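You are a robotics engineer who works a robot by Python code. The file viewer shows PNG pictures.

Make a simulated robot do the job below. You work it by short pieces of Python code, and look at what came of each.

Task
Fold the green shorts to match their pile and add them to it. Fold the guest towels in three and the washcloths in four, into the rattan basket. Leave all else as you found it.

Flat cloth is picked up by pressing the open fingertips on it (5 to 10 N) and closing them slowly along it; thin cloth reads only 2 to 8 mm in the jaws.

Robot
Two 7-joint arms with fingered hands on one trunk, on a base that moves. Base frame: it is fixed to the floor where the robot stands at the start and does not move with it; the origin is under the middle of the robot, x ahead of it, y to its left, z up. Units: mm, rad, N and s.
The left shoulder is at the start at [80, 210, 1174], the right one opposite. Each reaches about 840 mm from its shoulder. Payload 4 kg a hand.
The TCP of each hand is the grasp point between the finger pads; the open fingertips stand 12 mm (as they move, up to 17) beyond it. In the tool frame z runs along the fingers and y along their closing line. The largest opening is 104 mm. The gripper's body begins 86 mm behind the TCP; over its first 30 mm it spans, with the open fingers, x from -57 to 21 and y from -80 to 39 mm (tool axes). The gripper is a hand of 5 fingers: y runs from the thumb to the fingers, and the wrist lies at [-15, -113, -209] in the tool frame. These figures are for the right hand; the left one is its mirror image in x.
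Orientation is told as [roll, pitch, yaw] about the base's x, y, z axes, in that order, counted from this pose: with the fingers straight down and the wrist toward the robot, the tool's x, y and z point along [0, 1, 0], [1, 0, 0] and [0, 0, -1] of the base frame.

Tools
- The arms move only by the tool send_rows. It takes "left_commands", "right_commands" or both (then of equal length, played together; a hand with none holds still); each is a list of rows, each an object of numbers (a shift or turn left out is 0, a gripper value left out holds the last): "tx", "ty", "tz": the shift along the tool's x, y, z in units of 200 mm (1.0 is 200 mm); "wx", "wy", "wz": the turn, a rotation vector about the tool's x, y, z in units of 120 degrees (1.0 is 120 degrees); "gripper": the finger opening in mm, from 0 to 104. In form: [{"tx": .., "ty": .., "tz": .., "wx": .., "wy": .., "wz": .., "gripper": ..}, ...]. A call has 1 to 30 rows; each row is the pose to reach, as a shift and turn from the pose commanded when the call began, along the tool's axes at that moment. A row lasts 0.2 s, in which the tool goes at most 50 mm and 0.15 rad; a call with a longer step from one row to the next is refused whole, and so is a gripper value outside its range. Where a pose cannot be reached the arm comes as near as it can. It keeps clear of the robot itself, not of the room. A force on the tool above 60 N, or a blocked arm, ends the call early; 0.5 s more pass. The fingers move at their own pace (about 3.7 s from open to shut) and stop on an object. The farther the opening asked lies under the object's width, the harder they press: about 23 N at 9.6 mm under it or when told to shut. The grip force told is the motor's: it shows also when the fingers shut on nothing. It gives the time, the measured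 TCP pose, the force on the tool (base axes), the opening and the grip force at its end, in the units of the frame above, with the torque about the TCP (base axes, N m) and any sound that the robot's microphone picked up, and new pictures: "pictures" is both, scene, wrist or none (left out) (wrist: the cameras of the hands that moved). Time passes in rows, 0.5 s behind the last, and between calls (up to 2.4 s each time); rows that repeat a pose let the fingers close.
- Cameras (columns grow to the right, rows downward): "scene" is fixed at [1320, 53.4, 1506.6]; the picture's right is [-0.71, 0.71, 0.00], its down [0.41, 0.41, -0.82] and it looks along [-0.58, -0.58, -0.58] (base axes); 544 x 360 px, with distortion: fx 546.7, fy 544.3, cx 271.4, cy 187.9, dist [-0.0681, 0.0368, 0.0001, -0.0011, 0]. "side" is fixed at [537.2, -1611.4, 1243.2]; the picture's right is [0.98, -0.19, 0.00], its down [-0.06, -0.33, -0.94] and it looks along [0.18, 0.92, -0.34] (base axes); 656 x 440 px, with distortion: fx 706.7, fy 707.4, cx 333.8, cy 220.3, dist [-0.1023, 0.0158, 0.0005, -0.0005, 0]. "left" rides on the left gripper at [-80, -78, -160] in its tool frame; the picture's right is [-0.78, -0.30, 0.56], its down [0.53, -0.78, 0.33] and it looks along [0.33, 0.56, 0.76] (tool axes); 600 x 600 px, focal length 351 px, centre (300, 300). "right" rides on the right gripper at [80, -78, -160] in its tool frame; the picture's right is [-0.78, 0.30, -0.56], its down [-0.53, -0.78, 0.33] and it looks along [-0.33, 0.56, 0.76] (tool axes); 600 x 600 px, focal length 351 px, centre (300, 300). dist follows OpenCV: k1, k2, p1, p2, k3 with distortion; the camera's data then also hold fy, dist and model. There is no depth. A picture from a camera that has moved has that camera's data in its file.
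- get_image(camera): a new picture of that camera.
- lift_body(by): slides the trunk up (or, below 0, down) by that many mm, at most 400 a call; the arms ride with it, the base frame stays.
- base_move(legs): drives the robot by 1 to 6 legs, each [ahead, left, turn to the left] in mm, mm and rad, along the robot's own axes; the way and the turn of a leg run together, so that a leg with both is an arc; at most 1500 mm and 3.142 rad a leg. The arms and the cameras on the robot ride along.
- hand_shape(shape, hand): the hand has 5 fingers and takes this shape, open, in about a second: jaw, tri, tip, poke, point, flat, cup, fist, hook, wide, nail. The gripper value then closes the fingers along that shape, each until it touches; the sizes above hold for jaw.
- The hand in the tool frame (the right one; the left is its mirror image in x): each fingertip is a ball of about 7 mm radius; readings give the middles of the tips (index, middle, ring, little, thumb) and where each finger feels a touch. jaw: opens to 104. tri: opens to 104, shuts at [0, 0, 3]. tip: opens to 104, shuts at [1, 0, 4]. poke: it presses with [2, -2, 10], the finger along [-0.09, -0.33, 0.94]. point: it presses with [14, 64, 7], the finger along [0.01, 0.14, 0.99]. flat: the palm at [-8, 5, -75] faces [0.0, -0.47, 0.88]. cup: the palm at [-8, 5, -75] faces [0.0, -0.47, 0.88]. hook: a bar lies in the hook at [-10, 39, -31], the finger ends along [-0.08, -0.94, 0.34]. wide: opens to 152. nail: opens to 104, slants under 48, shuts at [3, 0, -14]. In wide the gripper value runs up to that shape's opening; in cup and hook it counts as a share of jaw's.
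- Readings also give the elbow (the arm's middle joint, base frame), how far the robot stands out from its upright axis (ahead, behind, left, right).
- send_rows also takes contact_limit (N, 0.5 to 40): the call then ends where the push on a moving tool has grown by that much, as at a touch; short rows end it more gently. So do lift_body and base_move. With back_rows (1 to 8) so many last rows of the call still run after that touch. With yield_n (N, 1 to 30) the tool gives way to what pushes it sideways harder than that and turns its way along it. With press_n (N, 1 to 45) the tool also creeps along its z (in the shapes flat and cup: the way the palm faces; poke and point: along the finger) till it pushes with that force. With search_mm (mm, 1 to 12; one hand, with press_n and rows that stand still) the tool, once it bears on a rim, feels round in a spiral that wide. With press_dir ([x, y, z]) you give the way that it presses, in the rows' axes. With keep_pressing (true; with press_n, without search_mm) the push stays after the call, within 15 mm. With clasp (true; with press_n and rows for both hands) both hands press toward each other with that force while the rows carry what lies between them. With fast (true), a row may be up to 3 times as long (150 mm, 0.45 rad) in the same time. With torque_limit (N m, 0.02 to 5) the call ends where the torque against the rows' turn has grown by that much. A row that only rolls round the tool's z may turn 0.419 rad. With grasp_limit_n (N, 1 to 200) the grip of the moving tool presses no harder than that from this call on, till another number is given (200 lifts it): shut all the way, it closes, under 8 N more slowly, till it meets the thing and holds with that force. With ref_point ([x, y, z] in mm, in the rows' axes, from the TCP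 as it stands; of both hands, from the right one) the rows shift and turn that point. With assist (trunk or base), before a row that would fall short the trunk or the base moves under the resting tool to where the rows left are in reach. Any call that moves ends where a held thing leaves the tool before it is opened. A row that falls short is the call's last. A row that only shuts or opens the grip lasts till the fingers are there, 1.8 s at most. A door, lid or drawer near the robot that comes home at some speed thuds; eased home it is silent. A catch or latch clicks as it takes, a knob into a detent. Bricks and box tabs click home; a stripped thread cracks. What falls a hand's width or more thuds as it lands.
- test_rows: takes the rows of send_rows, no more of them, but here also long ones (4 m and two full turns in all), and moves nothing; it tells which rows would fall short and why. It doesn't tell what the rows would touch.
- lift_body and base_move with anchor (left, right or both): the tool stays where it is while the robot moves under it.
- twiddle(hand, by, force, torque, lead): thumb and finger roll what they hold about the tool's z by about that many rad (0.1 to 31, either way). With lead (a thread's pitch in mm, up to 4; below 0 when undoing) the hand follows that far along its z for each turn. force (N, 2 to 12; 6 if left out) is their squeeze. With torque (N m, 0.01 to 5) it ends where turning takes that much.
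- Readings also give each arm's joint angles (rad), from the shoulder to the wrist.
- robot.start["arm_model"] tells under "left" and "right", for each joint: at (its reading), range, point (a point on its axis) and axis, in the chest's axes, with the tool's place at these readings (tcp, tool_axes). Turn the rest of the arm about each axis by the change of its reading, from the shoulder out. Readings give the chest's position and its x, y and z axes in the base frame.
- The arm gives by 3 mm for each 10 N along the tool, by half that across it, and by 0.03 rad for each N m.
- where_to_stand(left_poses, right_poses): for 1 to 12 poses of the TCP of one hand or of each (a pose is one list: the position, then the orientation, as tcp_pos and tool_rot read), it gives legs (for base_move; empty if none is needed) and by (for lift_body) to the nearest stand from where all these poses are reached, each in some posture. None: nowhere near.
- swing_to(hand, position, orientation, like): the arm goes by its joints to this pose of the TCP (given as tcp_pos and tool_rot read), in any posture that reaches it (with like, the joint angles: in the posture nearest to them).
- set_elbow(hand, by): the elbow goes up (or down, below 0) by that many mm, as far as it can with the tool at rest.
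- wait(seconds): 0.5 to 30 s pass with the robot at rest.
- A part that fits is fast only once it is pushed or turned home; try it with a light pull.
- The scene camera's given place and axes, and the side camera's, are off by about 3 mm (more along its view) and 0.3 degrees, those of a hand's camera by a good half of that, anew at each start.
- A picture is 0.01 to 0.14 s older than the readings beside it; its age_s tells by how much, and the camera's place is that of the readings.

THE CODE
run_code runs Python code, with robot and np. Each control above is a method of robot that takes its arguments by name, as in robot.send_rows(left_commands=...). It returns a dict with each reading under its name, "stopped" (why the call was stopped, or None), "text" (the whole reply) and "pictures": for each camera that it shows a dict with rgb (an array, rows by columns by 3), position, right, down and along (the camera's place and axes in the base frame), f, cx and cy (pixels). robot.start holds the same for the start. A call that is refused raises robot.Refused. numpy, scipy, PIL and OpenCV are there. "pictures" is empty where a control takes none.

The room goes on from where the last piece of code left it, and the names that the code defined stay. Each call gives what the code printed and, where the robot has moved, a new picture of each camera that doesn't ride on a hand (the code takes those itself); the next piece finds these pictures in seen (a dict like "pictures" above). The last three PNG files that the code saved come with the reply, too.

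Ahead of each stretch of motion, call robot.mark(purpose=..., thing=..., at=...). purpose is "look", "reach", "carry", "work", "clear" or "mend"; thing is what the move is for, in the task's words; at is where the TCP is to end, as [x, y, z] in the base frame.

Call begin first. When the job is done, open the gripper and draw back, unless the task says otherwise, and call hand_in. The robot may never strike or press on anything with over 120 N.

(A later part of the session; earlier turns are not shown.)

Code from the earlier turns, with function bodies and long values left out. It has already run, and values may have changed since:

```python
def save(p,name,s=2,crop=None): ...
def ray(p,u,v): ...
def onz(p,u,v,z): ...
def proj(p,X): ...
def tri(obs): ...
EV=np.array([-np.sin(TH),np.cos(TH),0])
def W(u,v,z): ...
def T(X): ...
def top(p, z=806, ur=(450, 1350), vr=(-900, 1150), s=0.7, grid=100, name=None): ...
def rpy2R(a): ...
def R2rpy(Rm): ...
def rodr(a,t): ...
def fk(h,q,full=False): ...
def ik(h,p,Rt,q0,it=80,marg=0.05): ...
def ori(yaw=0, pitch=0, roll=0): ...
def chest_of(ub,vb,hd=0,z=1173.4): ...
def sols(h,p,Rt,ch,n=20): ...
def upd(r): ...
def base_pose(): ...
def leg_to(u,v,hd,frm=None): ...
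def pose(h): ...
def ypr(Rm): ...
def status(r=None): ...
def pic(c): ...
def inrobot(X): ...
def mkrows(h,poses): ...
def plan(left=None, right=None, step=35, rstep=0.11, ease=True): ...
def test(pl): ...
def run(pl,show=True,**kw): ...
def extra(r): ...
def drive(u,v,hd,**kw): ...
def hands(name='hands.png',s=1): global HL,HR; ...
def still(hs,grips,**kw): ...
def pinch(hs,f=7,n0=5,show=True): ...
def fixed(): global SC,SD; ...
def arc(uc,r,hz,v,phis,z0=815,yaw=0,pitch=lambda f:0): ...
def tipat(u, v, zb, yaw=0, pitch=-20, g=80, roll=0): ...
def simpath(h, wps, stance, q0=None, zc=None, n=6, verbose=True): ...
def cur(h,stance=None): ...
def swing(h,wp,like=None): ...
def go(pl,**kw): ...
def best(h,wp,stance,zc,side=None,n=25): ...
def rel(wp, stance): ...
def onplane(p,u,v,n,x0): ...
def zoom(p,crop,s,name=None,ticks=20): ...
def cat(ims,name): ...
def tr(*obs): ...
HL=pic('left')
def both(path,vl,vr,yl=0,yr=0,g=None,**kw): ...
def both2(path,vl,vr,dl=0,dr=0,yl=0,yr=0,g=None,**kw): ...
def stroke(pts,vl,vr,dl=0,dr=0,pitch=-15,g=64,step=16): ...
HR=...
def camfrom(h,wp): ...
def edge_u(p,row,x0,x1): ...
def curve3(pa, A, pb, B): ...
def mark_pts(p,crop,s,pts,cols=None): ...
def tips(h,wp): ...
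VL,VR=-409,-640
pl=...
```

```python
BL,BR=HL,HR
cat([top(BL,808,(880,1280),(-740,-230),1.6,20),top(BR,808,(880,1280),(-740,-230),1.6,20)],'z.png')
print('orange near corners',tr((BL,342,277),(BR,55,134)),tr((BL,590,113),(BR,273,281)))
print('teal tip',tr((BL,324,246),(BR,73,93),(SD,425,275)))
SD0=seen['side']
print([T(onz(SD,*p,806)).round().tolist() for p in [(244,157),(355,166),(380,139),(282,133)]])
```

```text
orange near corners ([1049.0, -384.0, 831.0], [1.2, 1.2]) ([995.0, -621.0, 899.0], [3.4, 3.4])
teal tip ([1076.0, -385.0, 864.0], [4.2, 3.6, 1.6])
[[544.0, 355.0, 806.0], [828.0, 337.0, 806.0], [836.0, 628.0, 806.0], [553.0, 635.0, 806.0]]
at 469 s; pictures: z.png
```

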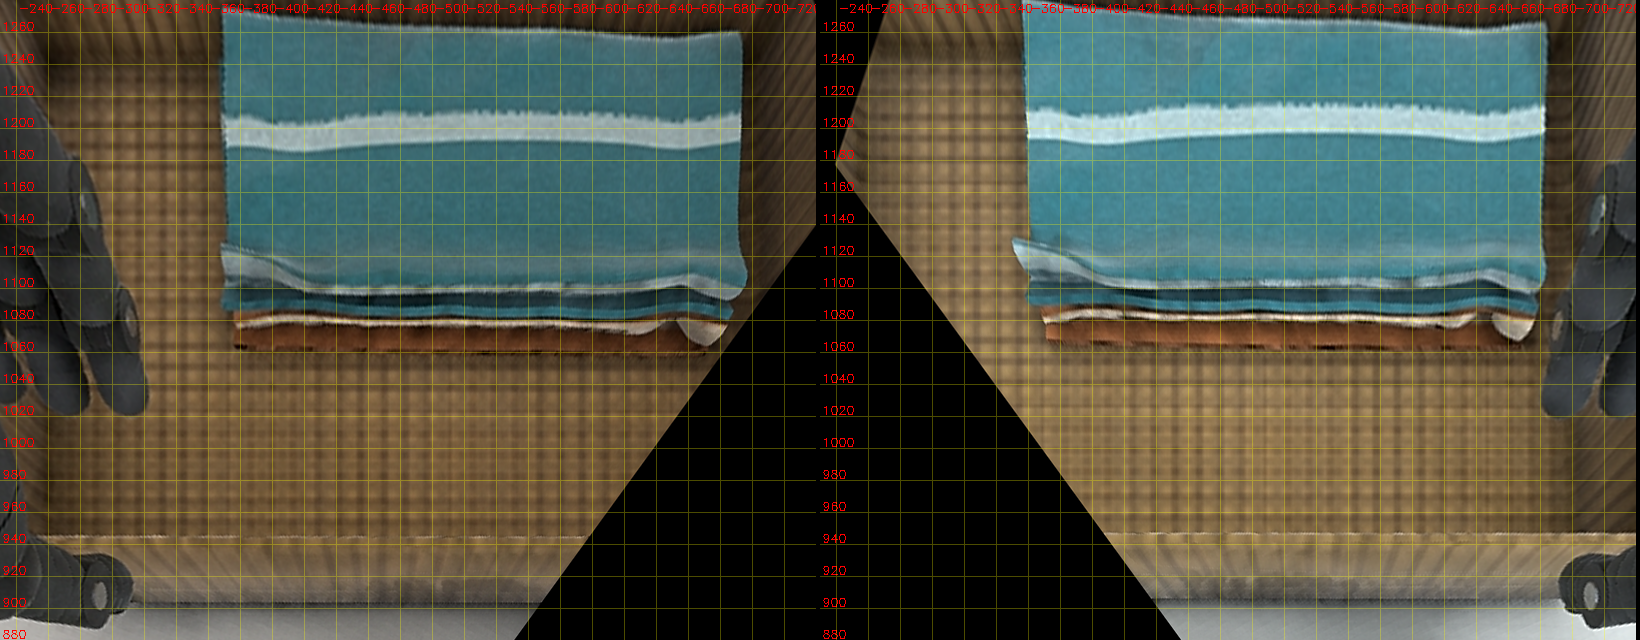

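```python
robot.mark(purpose='reach',thing='pink washcloth',at=[float(x) for x in W(692,485,819)])
drive(275,490,0)
hands('h.png',1.3); PL,PR=HL,HR
cat([top(HL,807,(520,900),(300,700),2,20),top(HR,807,(520,900),(300,700),2,20)],'z.png')
```

```text
t 473.7 base [2.672e+02 4.857e+02 2.000e-01] chest z 1323.5
l [683.  599.1 999.1] ypr [-0.   2.4 -0.1] F [-1.1  1.2  0.1] w 39.8 g 0.2 elb [ 340.  710. 1023.] q [ 0.49  0.04 -0.88  2.12 -0.22 -1.5   0.34]
r [ 683.4  368.7 1001.1] ypr [-0.1  2.   0.1] F [-0.7  0.  -0.3] w 39.4 g 0.0 elb [ 478.   69. 1148.] q [ 0.94  0.93 -1.82  2.14  0.26 -1.48  1.21]
at 474 s; pictures: scene, side, h.png, z.png
```

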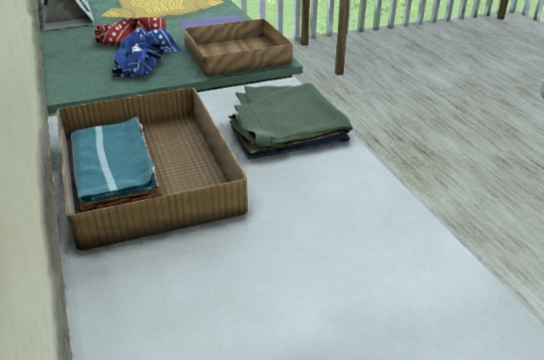

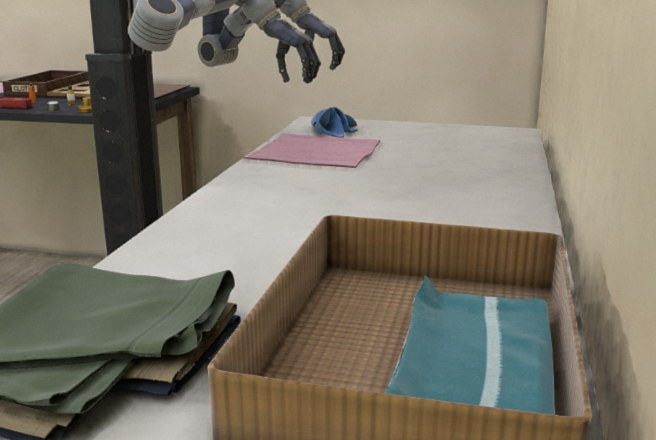

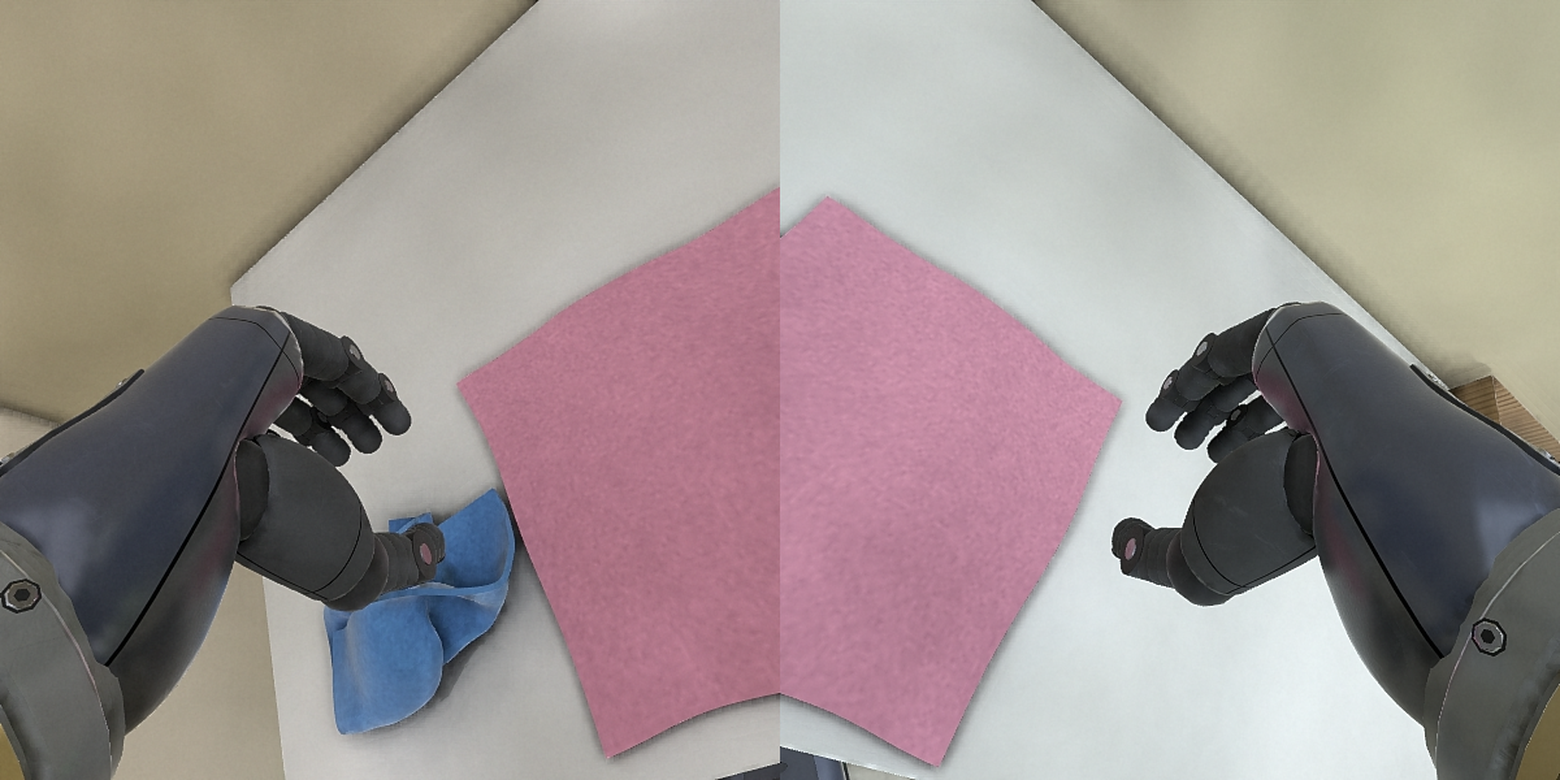

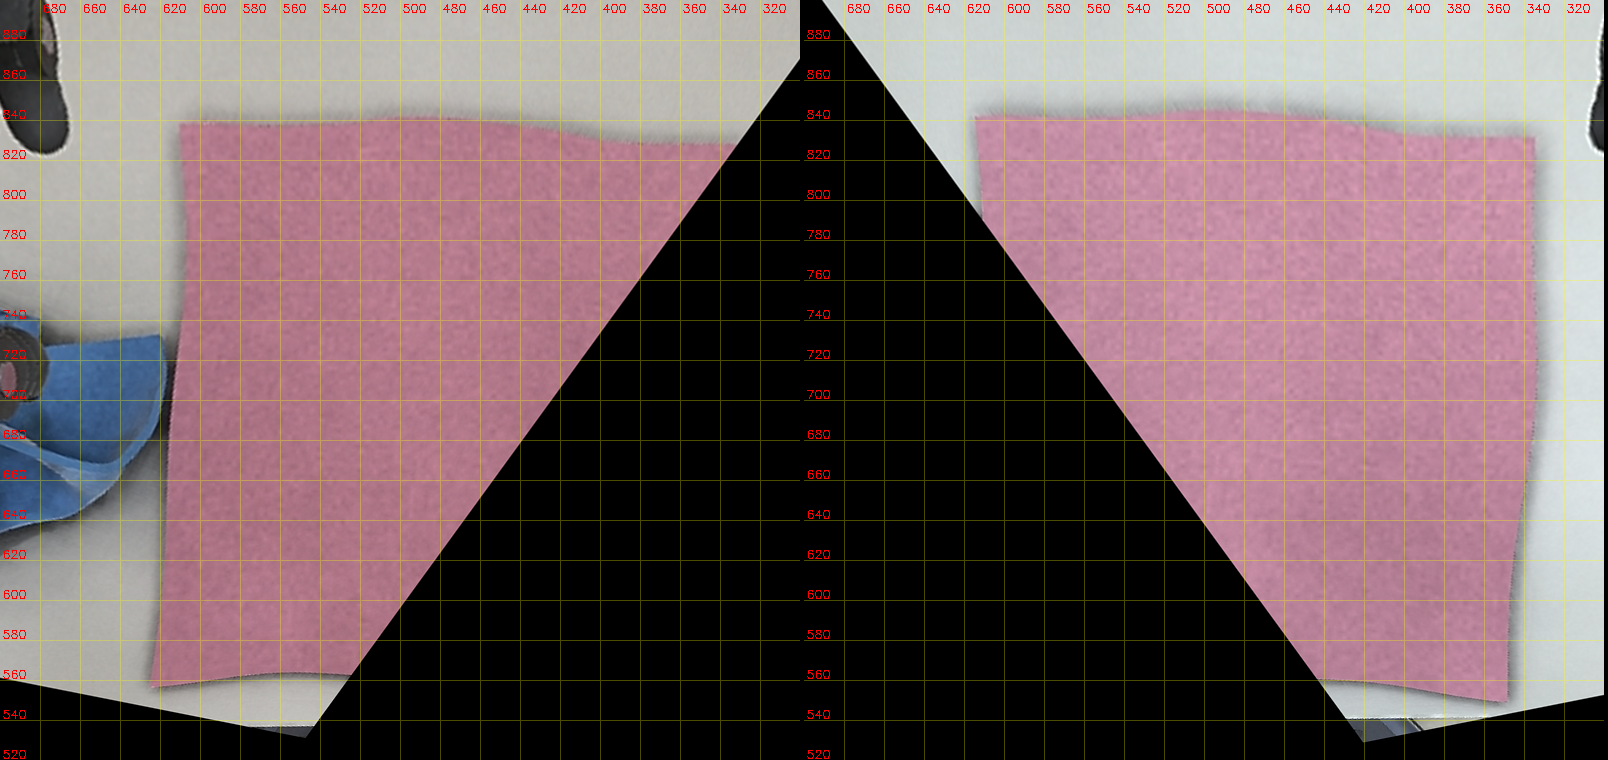

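```python
pl=plan(left=[(692,584,900,-1,2,0,36),(697,577,845,-2,2,0,36),(698,576,819,-2,2,0,36)],right=[(688,372,900,-1,2,0,36),(690,373,845,-2,2,0,36),(691,373,819,-2,2,0,36)],step=28)
r=go(pl)
if r is not None:
    pinch(['left','right'],f=8,n0=4)
    hands('h.png',1.3)
```

```text
t 476.6 base [2.673e+02 4.853e+02 2.000e-01] chest z 1322.8
l [698.5 574.9 818.4] ypr [-1.9  2.   0.1] F [ 0.2  0.4 -0.6] w 36.3 g 0.1 elb [ 289.  680. 1028.] q [ 0.49 -0.15 -0.79  1.6  -0.33 -0.84  0.36]
r [691.2 372.3 818.7] ypr [-1.9  2.   0.1] F [-0.7  0.5  1.2] w 36.7 g 0.0 elb [ 446.   98. 1101.] q [ 1.    0.7  -2.16  1.64 -0.12 -1.05  1.43]
  | left joints allow a turn about the tool's z of: [3.665, -2.443]
  | right joints allow a turn about the tool's z of: [2.443, -6.109]
pressed [([698.8, 574.7, 813.3], 8.4), ([691.4, 372.2, 815.0], 7.9)] None
t 482.2 base [2.673e+02 4.853e+02 2.000e-01] chest z 1322.9
l [701.1 574.8 811.9] ypr [-2.   2.8  0. ] F [0.8 0.2 8.6] w 7.4 g 23.1 elb [ 290.  681. 1028.] q [ 0.49 -0.14 -0.79  1.56 -0.34 -0.8   0.37]
r [692.3 373.1 813.4] ypr [-1.8  2.3  0.2] F [0.7 0.6 8.7] w 8.6 g 22.3 elb [ 445.  100. 1099.] q [ 0.99  0.69 -2.16  1.62 -0.13 -1.03  1.44]
  | left_mean force: [0.83, 0.78, 7.43]
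  | right_mean force: [0.9, -0.51, 7.56]
  | left joints allow a turn about the tool's z of: [3.665, -2.443]
  | right joints allow a turn about the tool's z of: [2.443, -6.109]
at 482 s; pictures: scene, side, h.png
```

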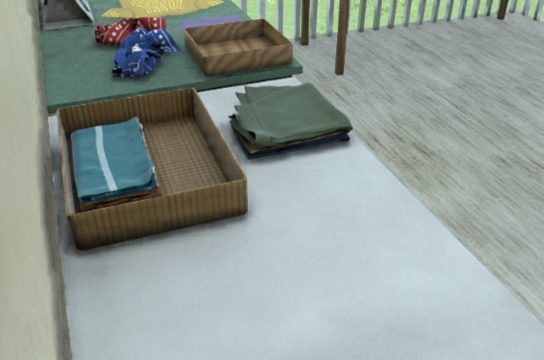

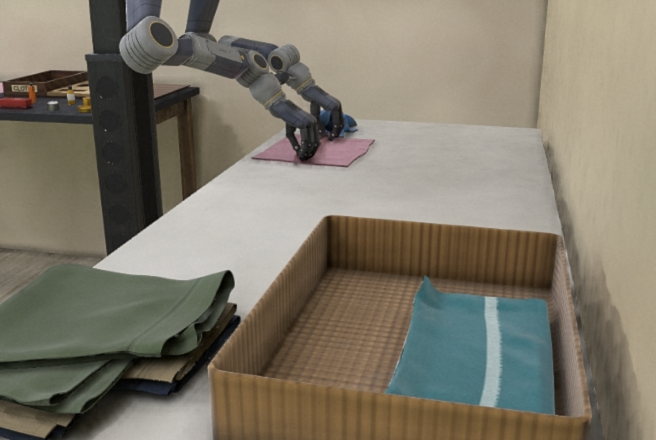

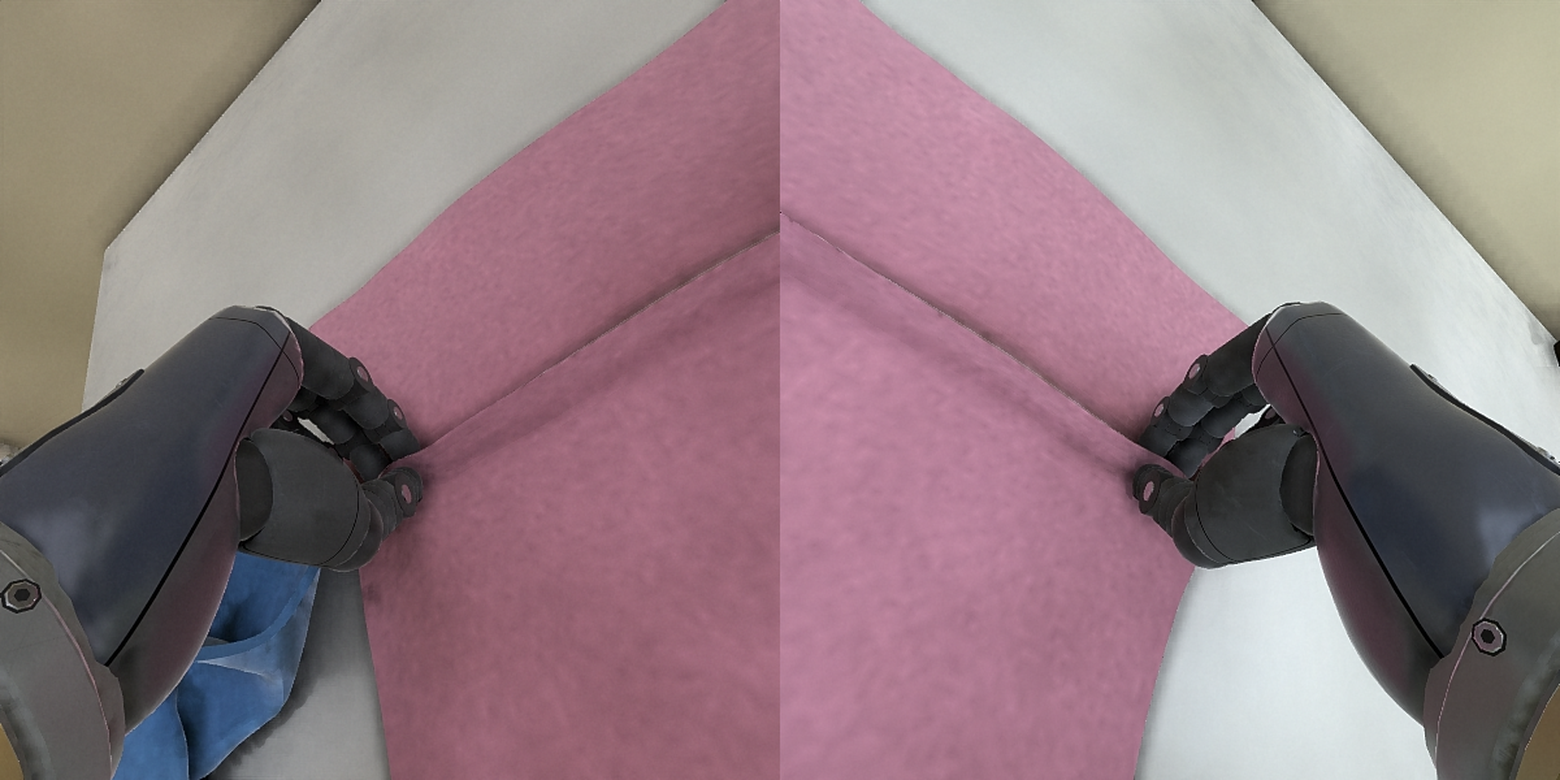

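```python
robot.mark(purpose='work',thing='pink washcloth',at=[float(x) for x in W(745,410,824)])
pl=plan(left=[(706,570,865,-2,5,0),(750,550,940,-1,13,0),(830,523,978,0,21,0),(880,511,968,0,24,0)],
        right=[(698,368,865,-2,5,0),(745,348,940,-1,13,0),(829,321,978,0,21,0),(880,309,968,0,24,0)],step=26)
r=go(pl)
fixed(); hands('h.png',1.3)
zoom(SD,(310,40,440,190),6,'z.png');
```

```text
t 486.0 base [2.673e+02 4.853e+02 2.000e-01] chest z 1323.5
l [879.8 511.  959.1] ypr [-0.3 23.2  0.2] F [ 0.3 -1.6 -1.1] w 2.0 g 23.2 elb [ 477.  732. 1055.] q [ 0.15  0.5  -0.91  1.37 -0.41 -0.95  0.96]
r [880.  308.  963.6] ypr [-0.  23.8 -0.1] F [-0.8  1.7 -1. ] w 2.0 g 23.4 elb [ 491.   72. 1155.] q [ 0.89  0.96 -1.78  1.55 -0.09 -0.81  1.33]
  | left joints allow a turn about the tool's z of: [2.967, -2.269]
  | right joints allow a turn about the tool's z of: [2.793, -5.934]
at 486 s; pictures: scene, side, h.png, z.png
```

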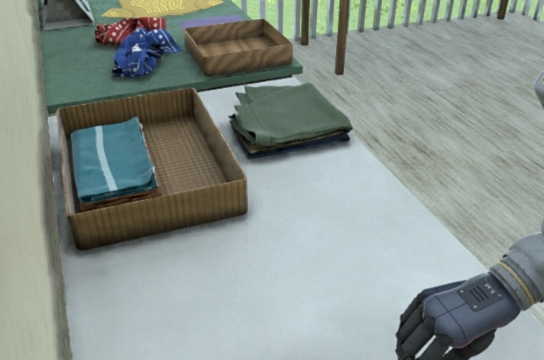

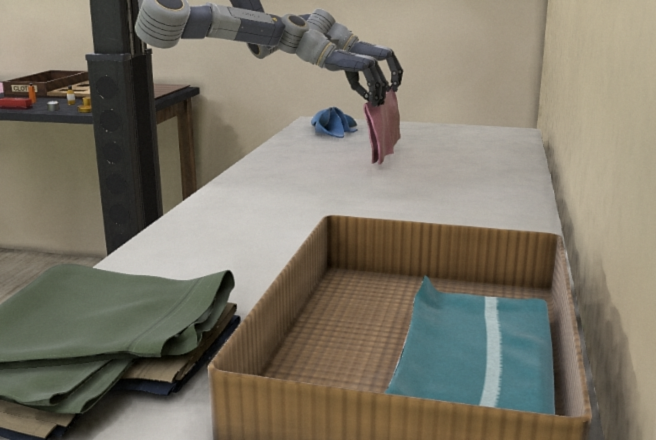

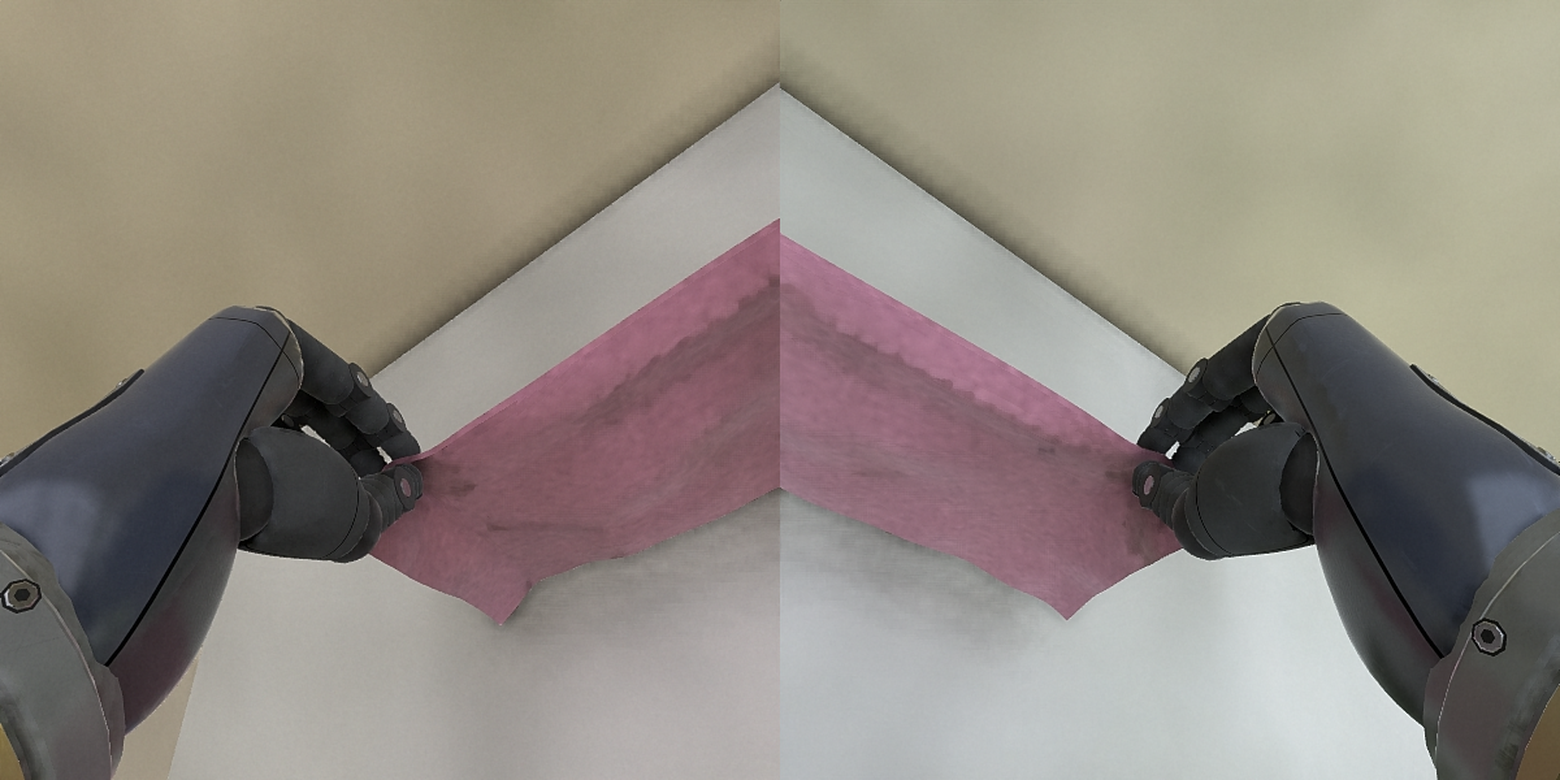

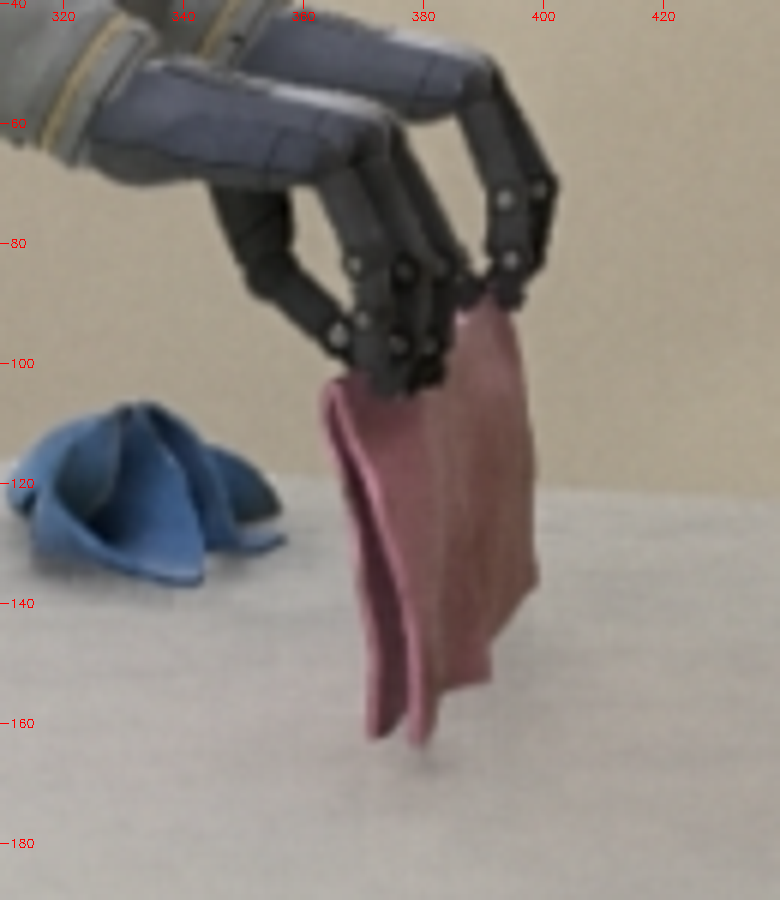

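```python
print(T(onplane(SD,372,163,EV,W(0,272,0))).round(),T(onplane(SD,379,164,EV,W(0,272,0))).round())
pl=both([(862,942,24),(828,922,24),(788,893,24),(757,855,24),(743,825,24)],511,309,step=16)
r=go(pl)
fixed(); hands('h.png',1.3)
zoom(SD,(280,60,420,190),6,'z.png');
```

```text
[881. 272. 833.] [897. 272. 832.]
t 489.9 base [2.673e+02 4.853e+02 2.000e-01] chest z 1323.6
l [742.8 510.9 825.7] ypr [ 0.2 23.9 -0.1] F [-0.7  0.8 -0.1] w 2.0 g 23.2 elb [ 315.  703. 1025.] q [ 0.3  -0.06 -0.93  1.36 -1.09 -0.65  1.29]
r [742.5 309.3 825.7] ypr [-0.1 23.9 -0.2] F [-0.6  0.4  0. ] w 2.0 g 22.5 elb [ 367.   89. 1088.] q [ 1.4   0.62 -2.33  1.52 -0.82 -0.71  1.7 ]
  | left joints allow a turn about the tool's z of: [0.175, -2.094]
  | right joints allow a turn about the tool's z of: [1.745, -5.411]
at 490 s; pictures: scene, side, h.png, z.png
```

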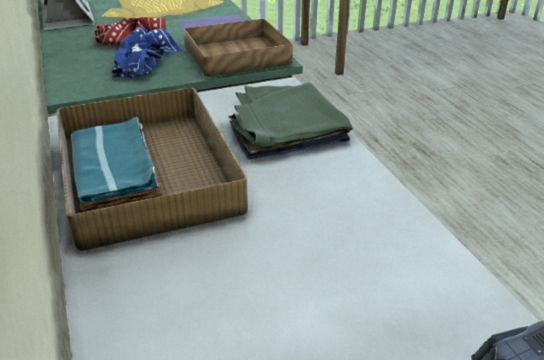

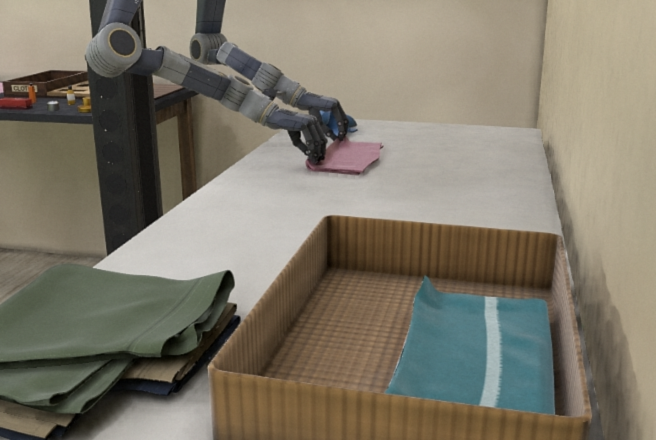

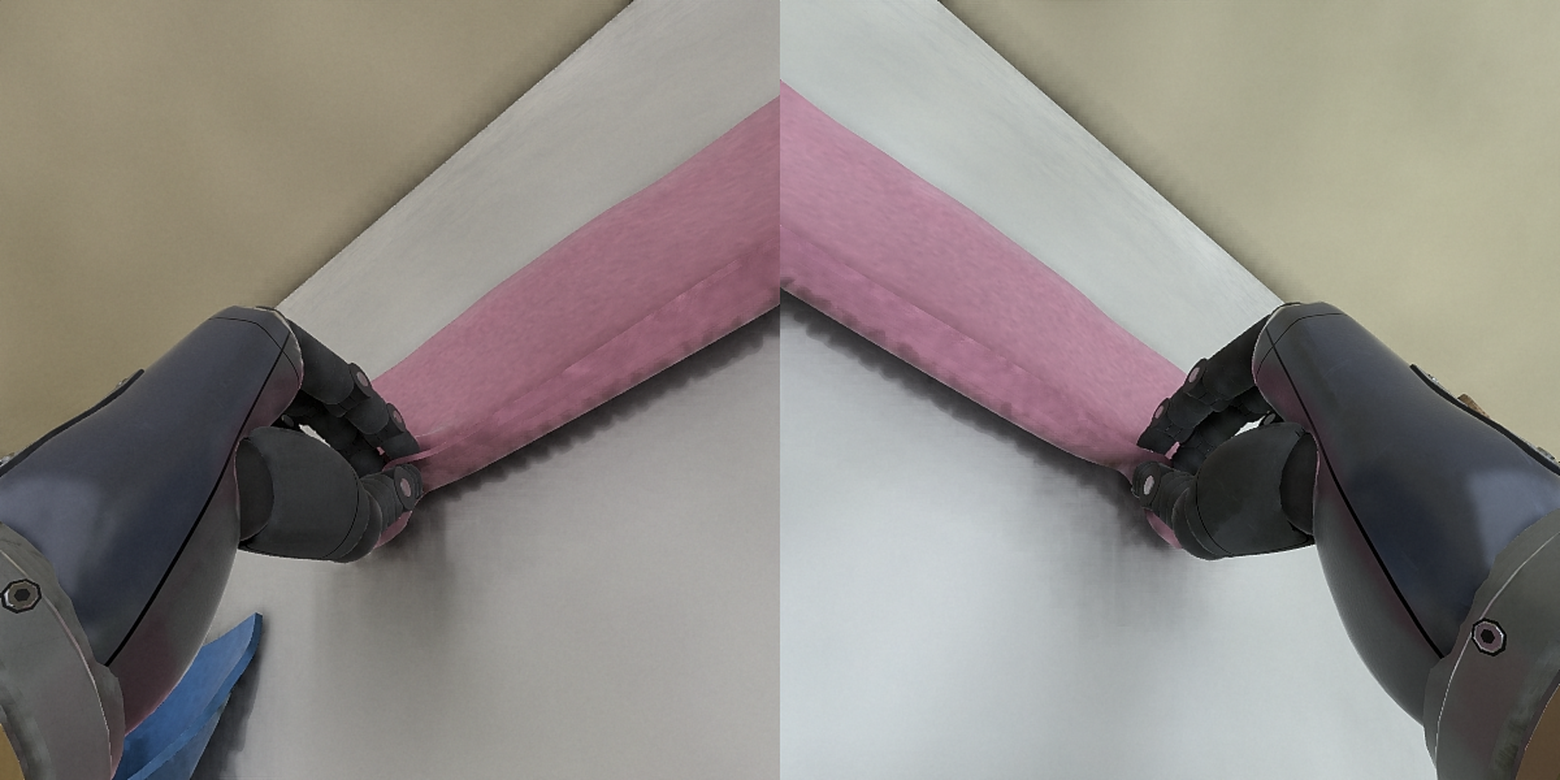

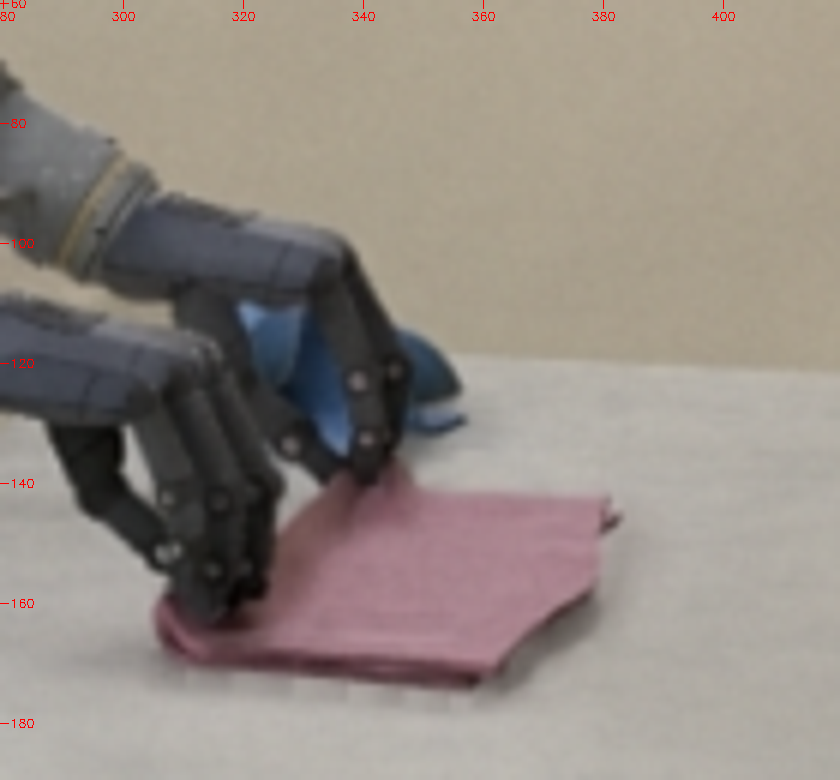

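```python
robot.mark(purpose='reach',thing='pink washcloth',at=[float(x) for x in W(800,410,824)])
r=still(['left','right'],[12,18,24])
pl=plan(left=[(737,511,836,0,24,0,26),(725,513,865,0,20,0,30),(700,560,940,0,10,0,36),(680,640,990,0,4,0,36),(670,700,1010,0,2,0,36)],
        right=[(737,309,836,0,24,0,26),(727,310,865,4,20,0,32),(745,335,900,30,11,0,46),(778,378,905,62,5,0,46),(798,406,885,88,2,0,46)],step=26,rstep=0.12)
r=go(pl)
fixed(); hands('h.png',1.3)
cat([top(HL,812,(690,910),(250,580),2.4,20),top(HR,812,(690,910),(250,580),2.4,20)],'z.png')
```

```text
t 496.0 base [2.673e+02 4.853e+02 2.000e-01] chest z 1324.3
l [ 669.2  699.1 1010.3] ypr [0.1 2.3 0.1] F [-0.8  1.6 -1.8] w 35.5 g 0.1 elb [ 313.  684. 1026.] q [ 0.56 -0.06 -0.46  2.24  0.04 -1.5  -0.1 ]
r [798.4 406.  885.3] ypr [88.   2.1 -0.2] F [-0.3 -0.9  0.5] w 44.1 g 0.1 elb [ 626.  160. 1297.] q [ 0.36  1.43 -2.38  0.97 -0.18  0.7   1.39]
  | left joints allow a turn about the tool's z of: [4.014, -1.047]
  | right joints allow a turn about the tool's z of: [3.84, -0.873]
at 496 s; pictures: scene, side, h.png, z.png
```

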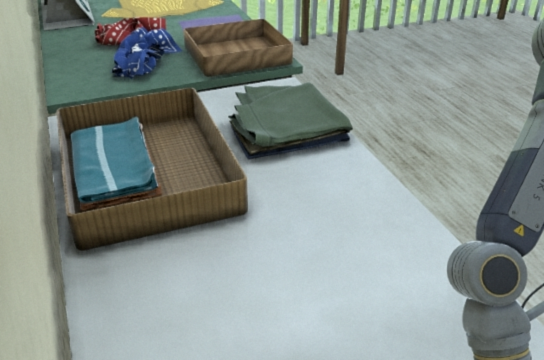

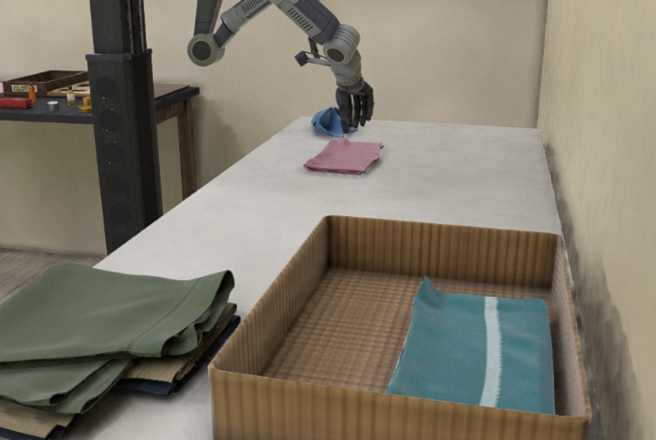

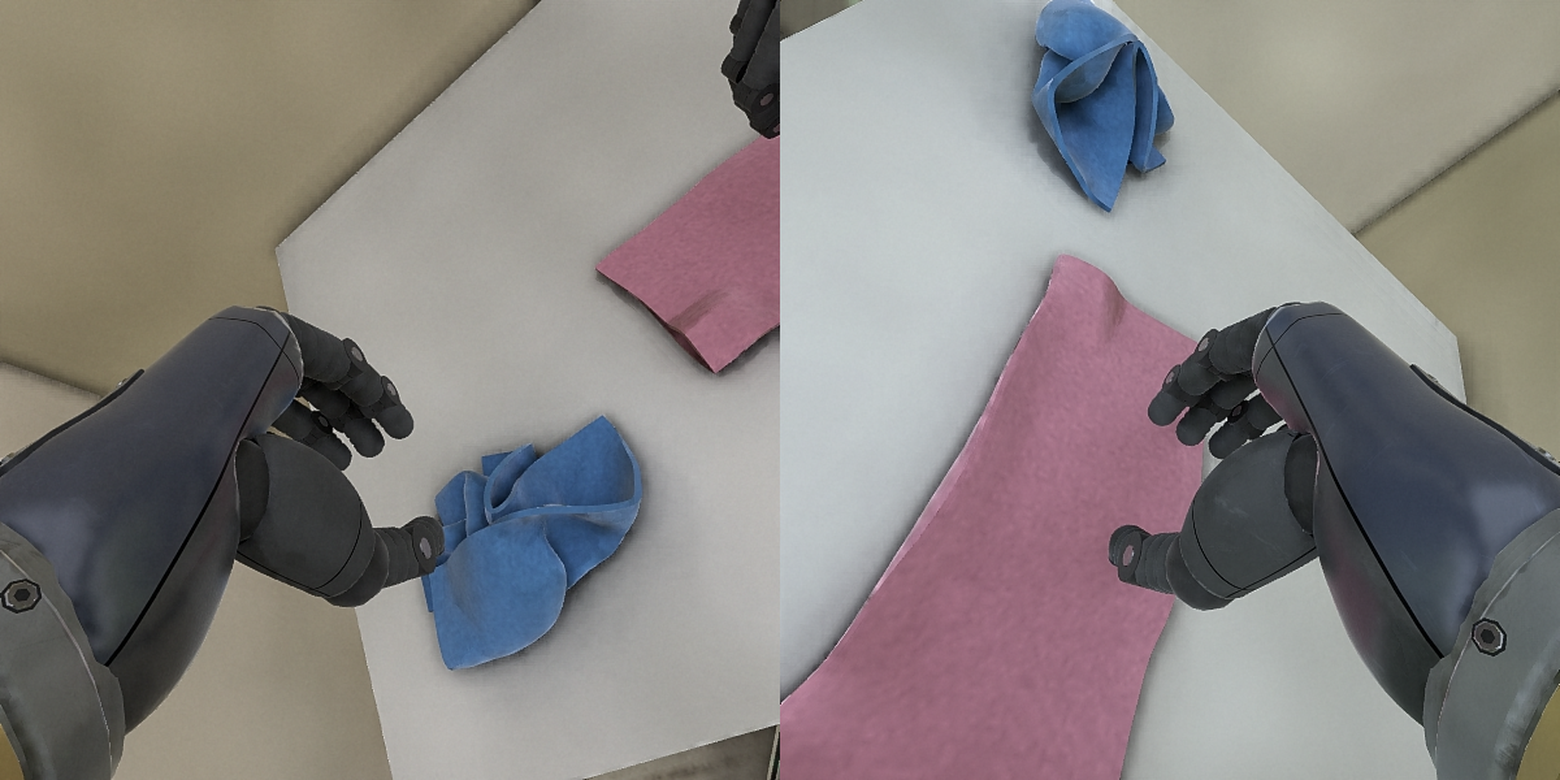

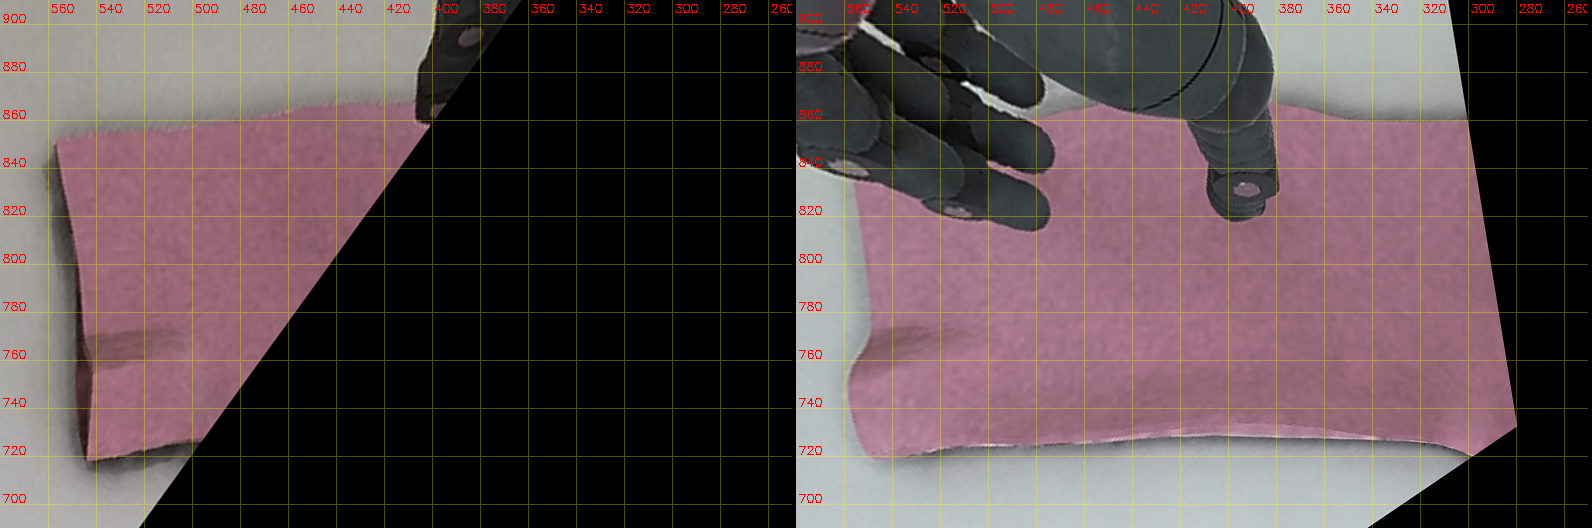

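```python
UL1,UR1=HL,HR
pl=plan(right=[(798,411,845,89,2,0,46),(797,412,824,89,2,0,46)],step=18)
r=go(pl)
if r is not None:
    pinch(['right'],f=9,n0=4)
    fixed(); hands('h.png',1.3)
    zoom(SD,(280,80,420,190),6,'z.png');
```

```text
t 497.3 base [2.673e+02 4.853e+02 2.000e-01] chest z 1323.0
l [ 669.4  699.3 1010. ] ypr [0.1 2.3 0.1] F [-0.7  1.5 -1.8] w 35.5 g 0.1 elb [ 314.  685. 1024.] q [ 0.56 -0.05 -0.46  2.24  0.05 -1.51 -0.1 ]
r [796.2 412.  823.2] ypr [89.   2.2  0.1] F [ 0.1 -0.3  0.6] w 44.1 g 0.0 elb [ 616.  173. 1230.] q [ 0.32  1.22 -2.25  0.74 -0.35  0.75  1.36]
  | right joints allow a turn about the tool's z of: [3.316, -0.524]
pressed [([796.9, 412.6, 817.9], 8.8)] None
t 503.0 base [2.673e+02 4.853e+02 2.000e-01] chest z 1323.1
l [ 668.8  699.5 1010.2] ypr [ 0.1  2.4 -0. ] F [-1.2  1.3 -1.7] w 35.5 g 0.0 elb [ 315.  685. 1024.] q [ 0.56 -0.05 -0.46  2.24  0.05 -1.51 -0.1 ]
r [797.3 414.4 816.5] ypr [89.   2.6  0. ] F [-0.4  0.4 10.2] w 11.7 g 23.1 elb [ 615.  178. 1222.] q [ 0.3   1.18 -2.24  0.7  -0.34  0.77  1.34]
  | left_mean force: [-0.21, 1.49, -1.6]
  | right_mean force: [-0.89, 0.6, 8.46]
  | right joints allow a turn about the tool's z of: [3.316, -0.524]
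at 503 s; pictures: scene, side, h.png, z.png
```

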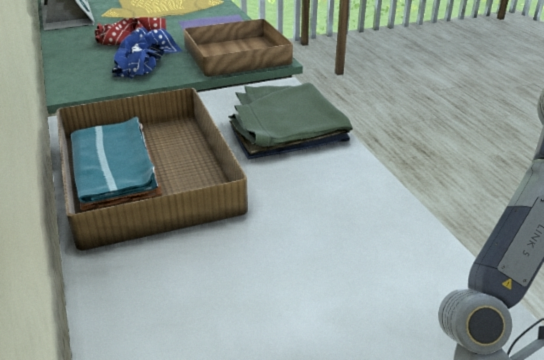

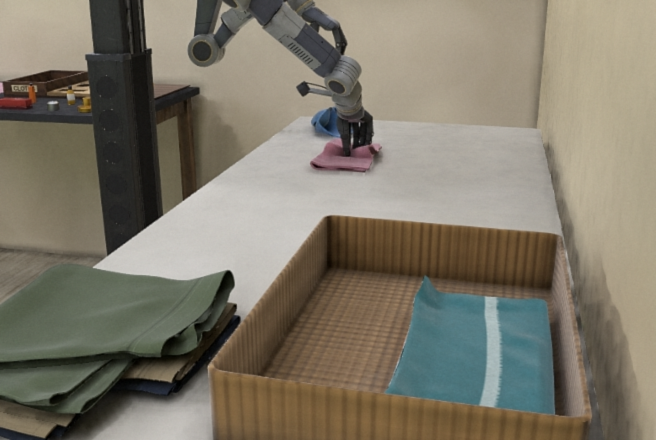

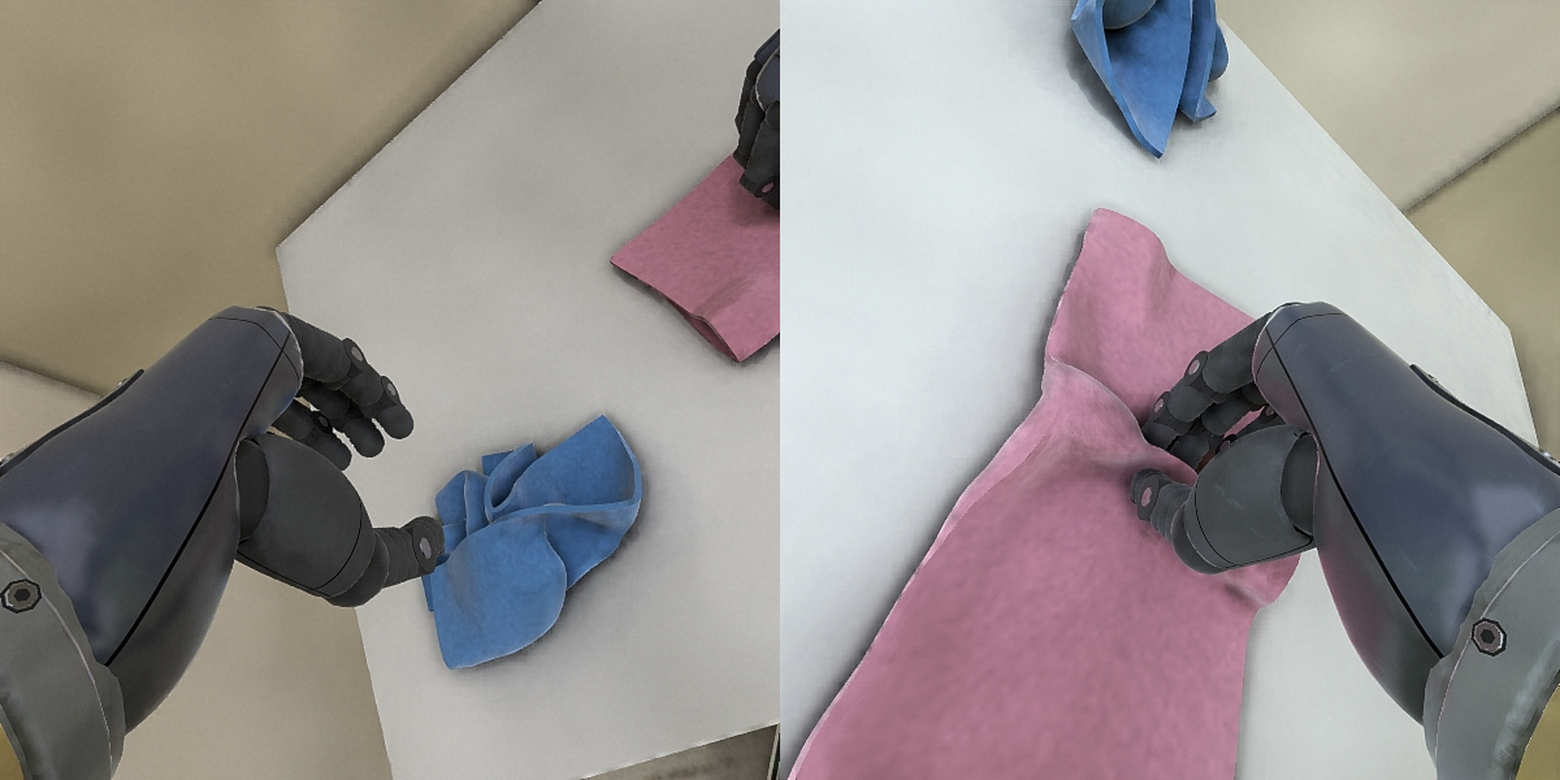

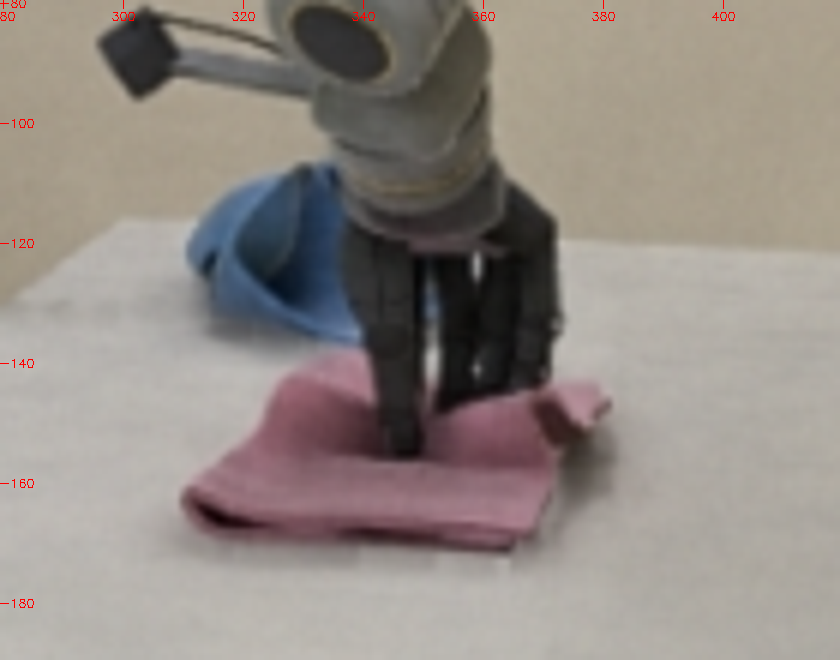

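```python
robot.mark(purpose='carry',thing='pink washcloth',at=[float(x) for x in W(986,-405,835)])
pl=plan(right=[(797,415,860,89,4,0),(797,420,915,89,8,0)],step=18)
r=go(pl)
fixed(); hands('h.png',1.3)
zoom(SD,(280,60,420,190),6,'z.png');
```

```text
t 504.8 base [2.673e+02 4.853e+02 2.000e-01] chest z 1323.0
l [ 669.4  699.1 1010.1] ypr [0.1 2.3 0.1] F [-1.   0.8 -1.2] w 35.5 g 0.1 elb [ 314.  685. 1024.] q [ 0.56 -0.05 -0.46  2.24  0.05 -1.51 -0.1 ]
r [796.3 418.7 910.3] ypr [89.   7.2  0.2] F [-0.9  0.8  0.2] w 7.0 g 23.1 elb [ 613.  137. 1285.] q [ 0.44  1.4  -2.21  1.   -0.33  0.76  1.44]
  | right joints allow a turn about the tool's z of: [4.014, -1.047]
at 505 s; pictures: scene, side, h.png, z.png
```

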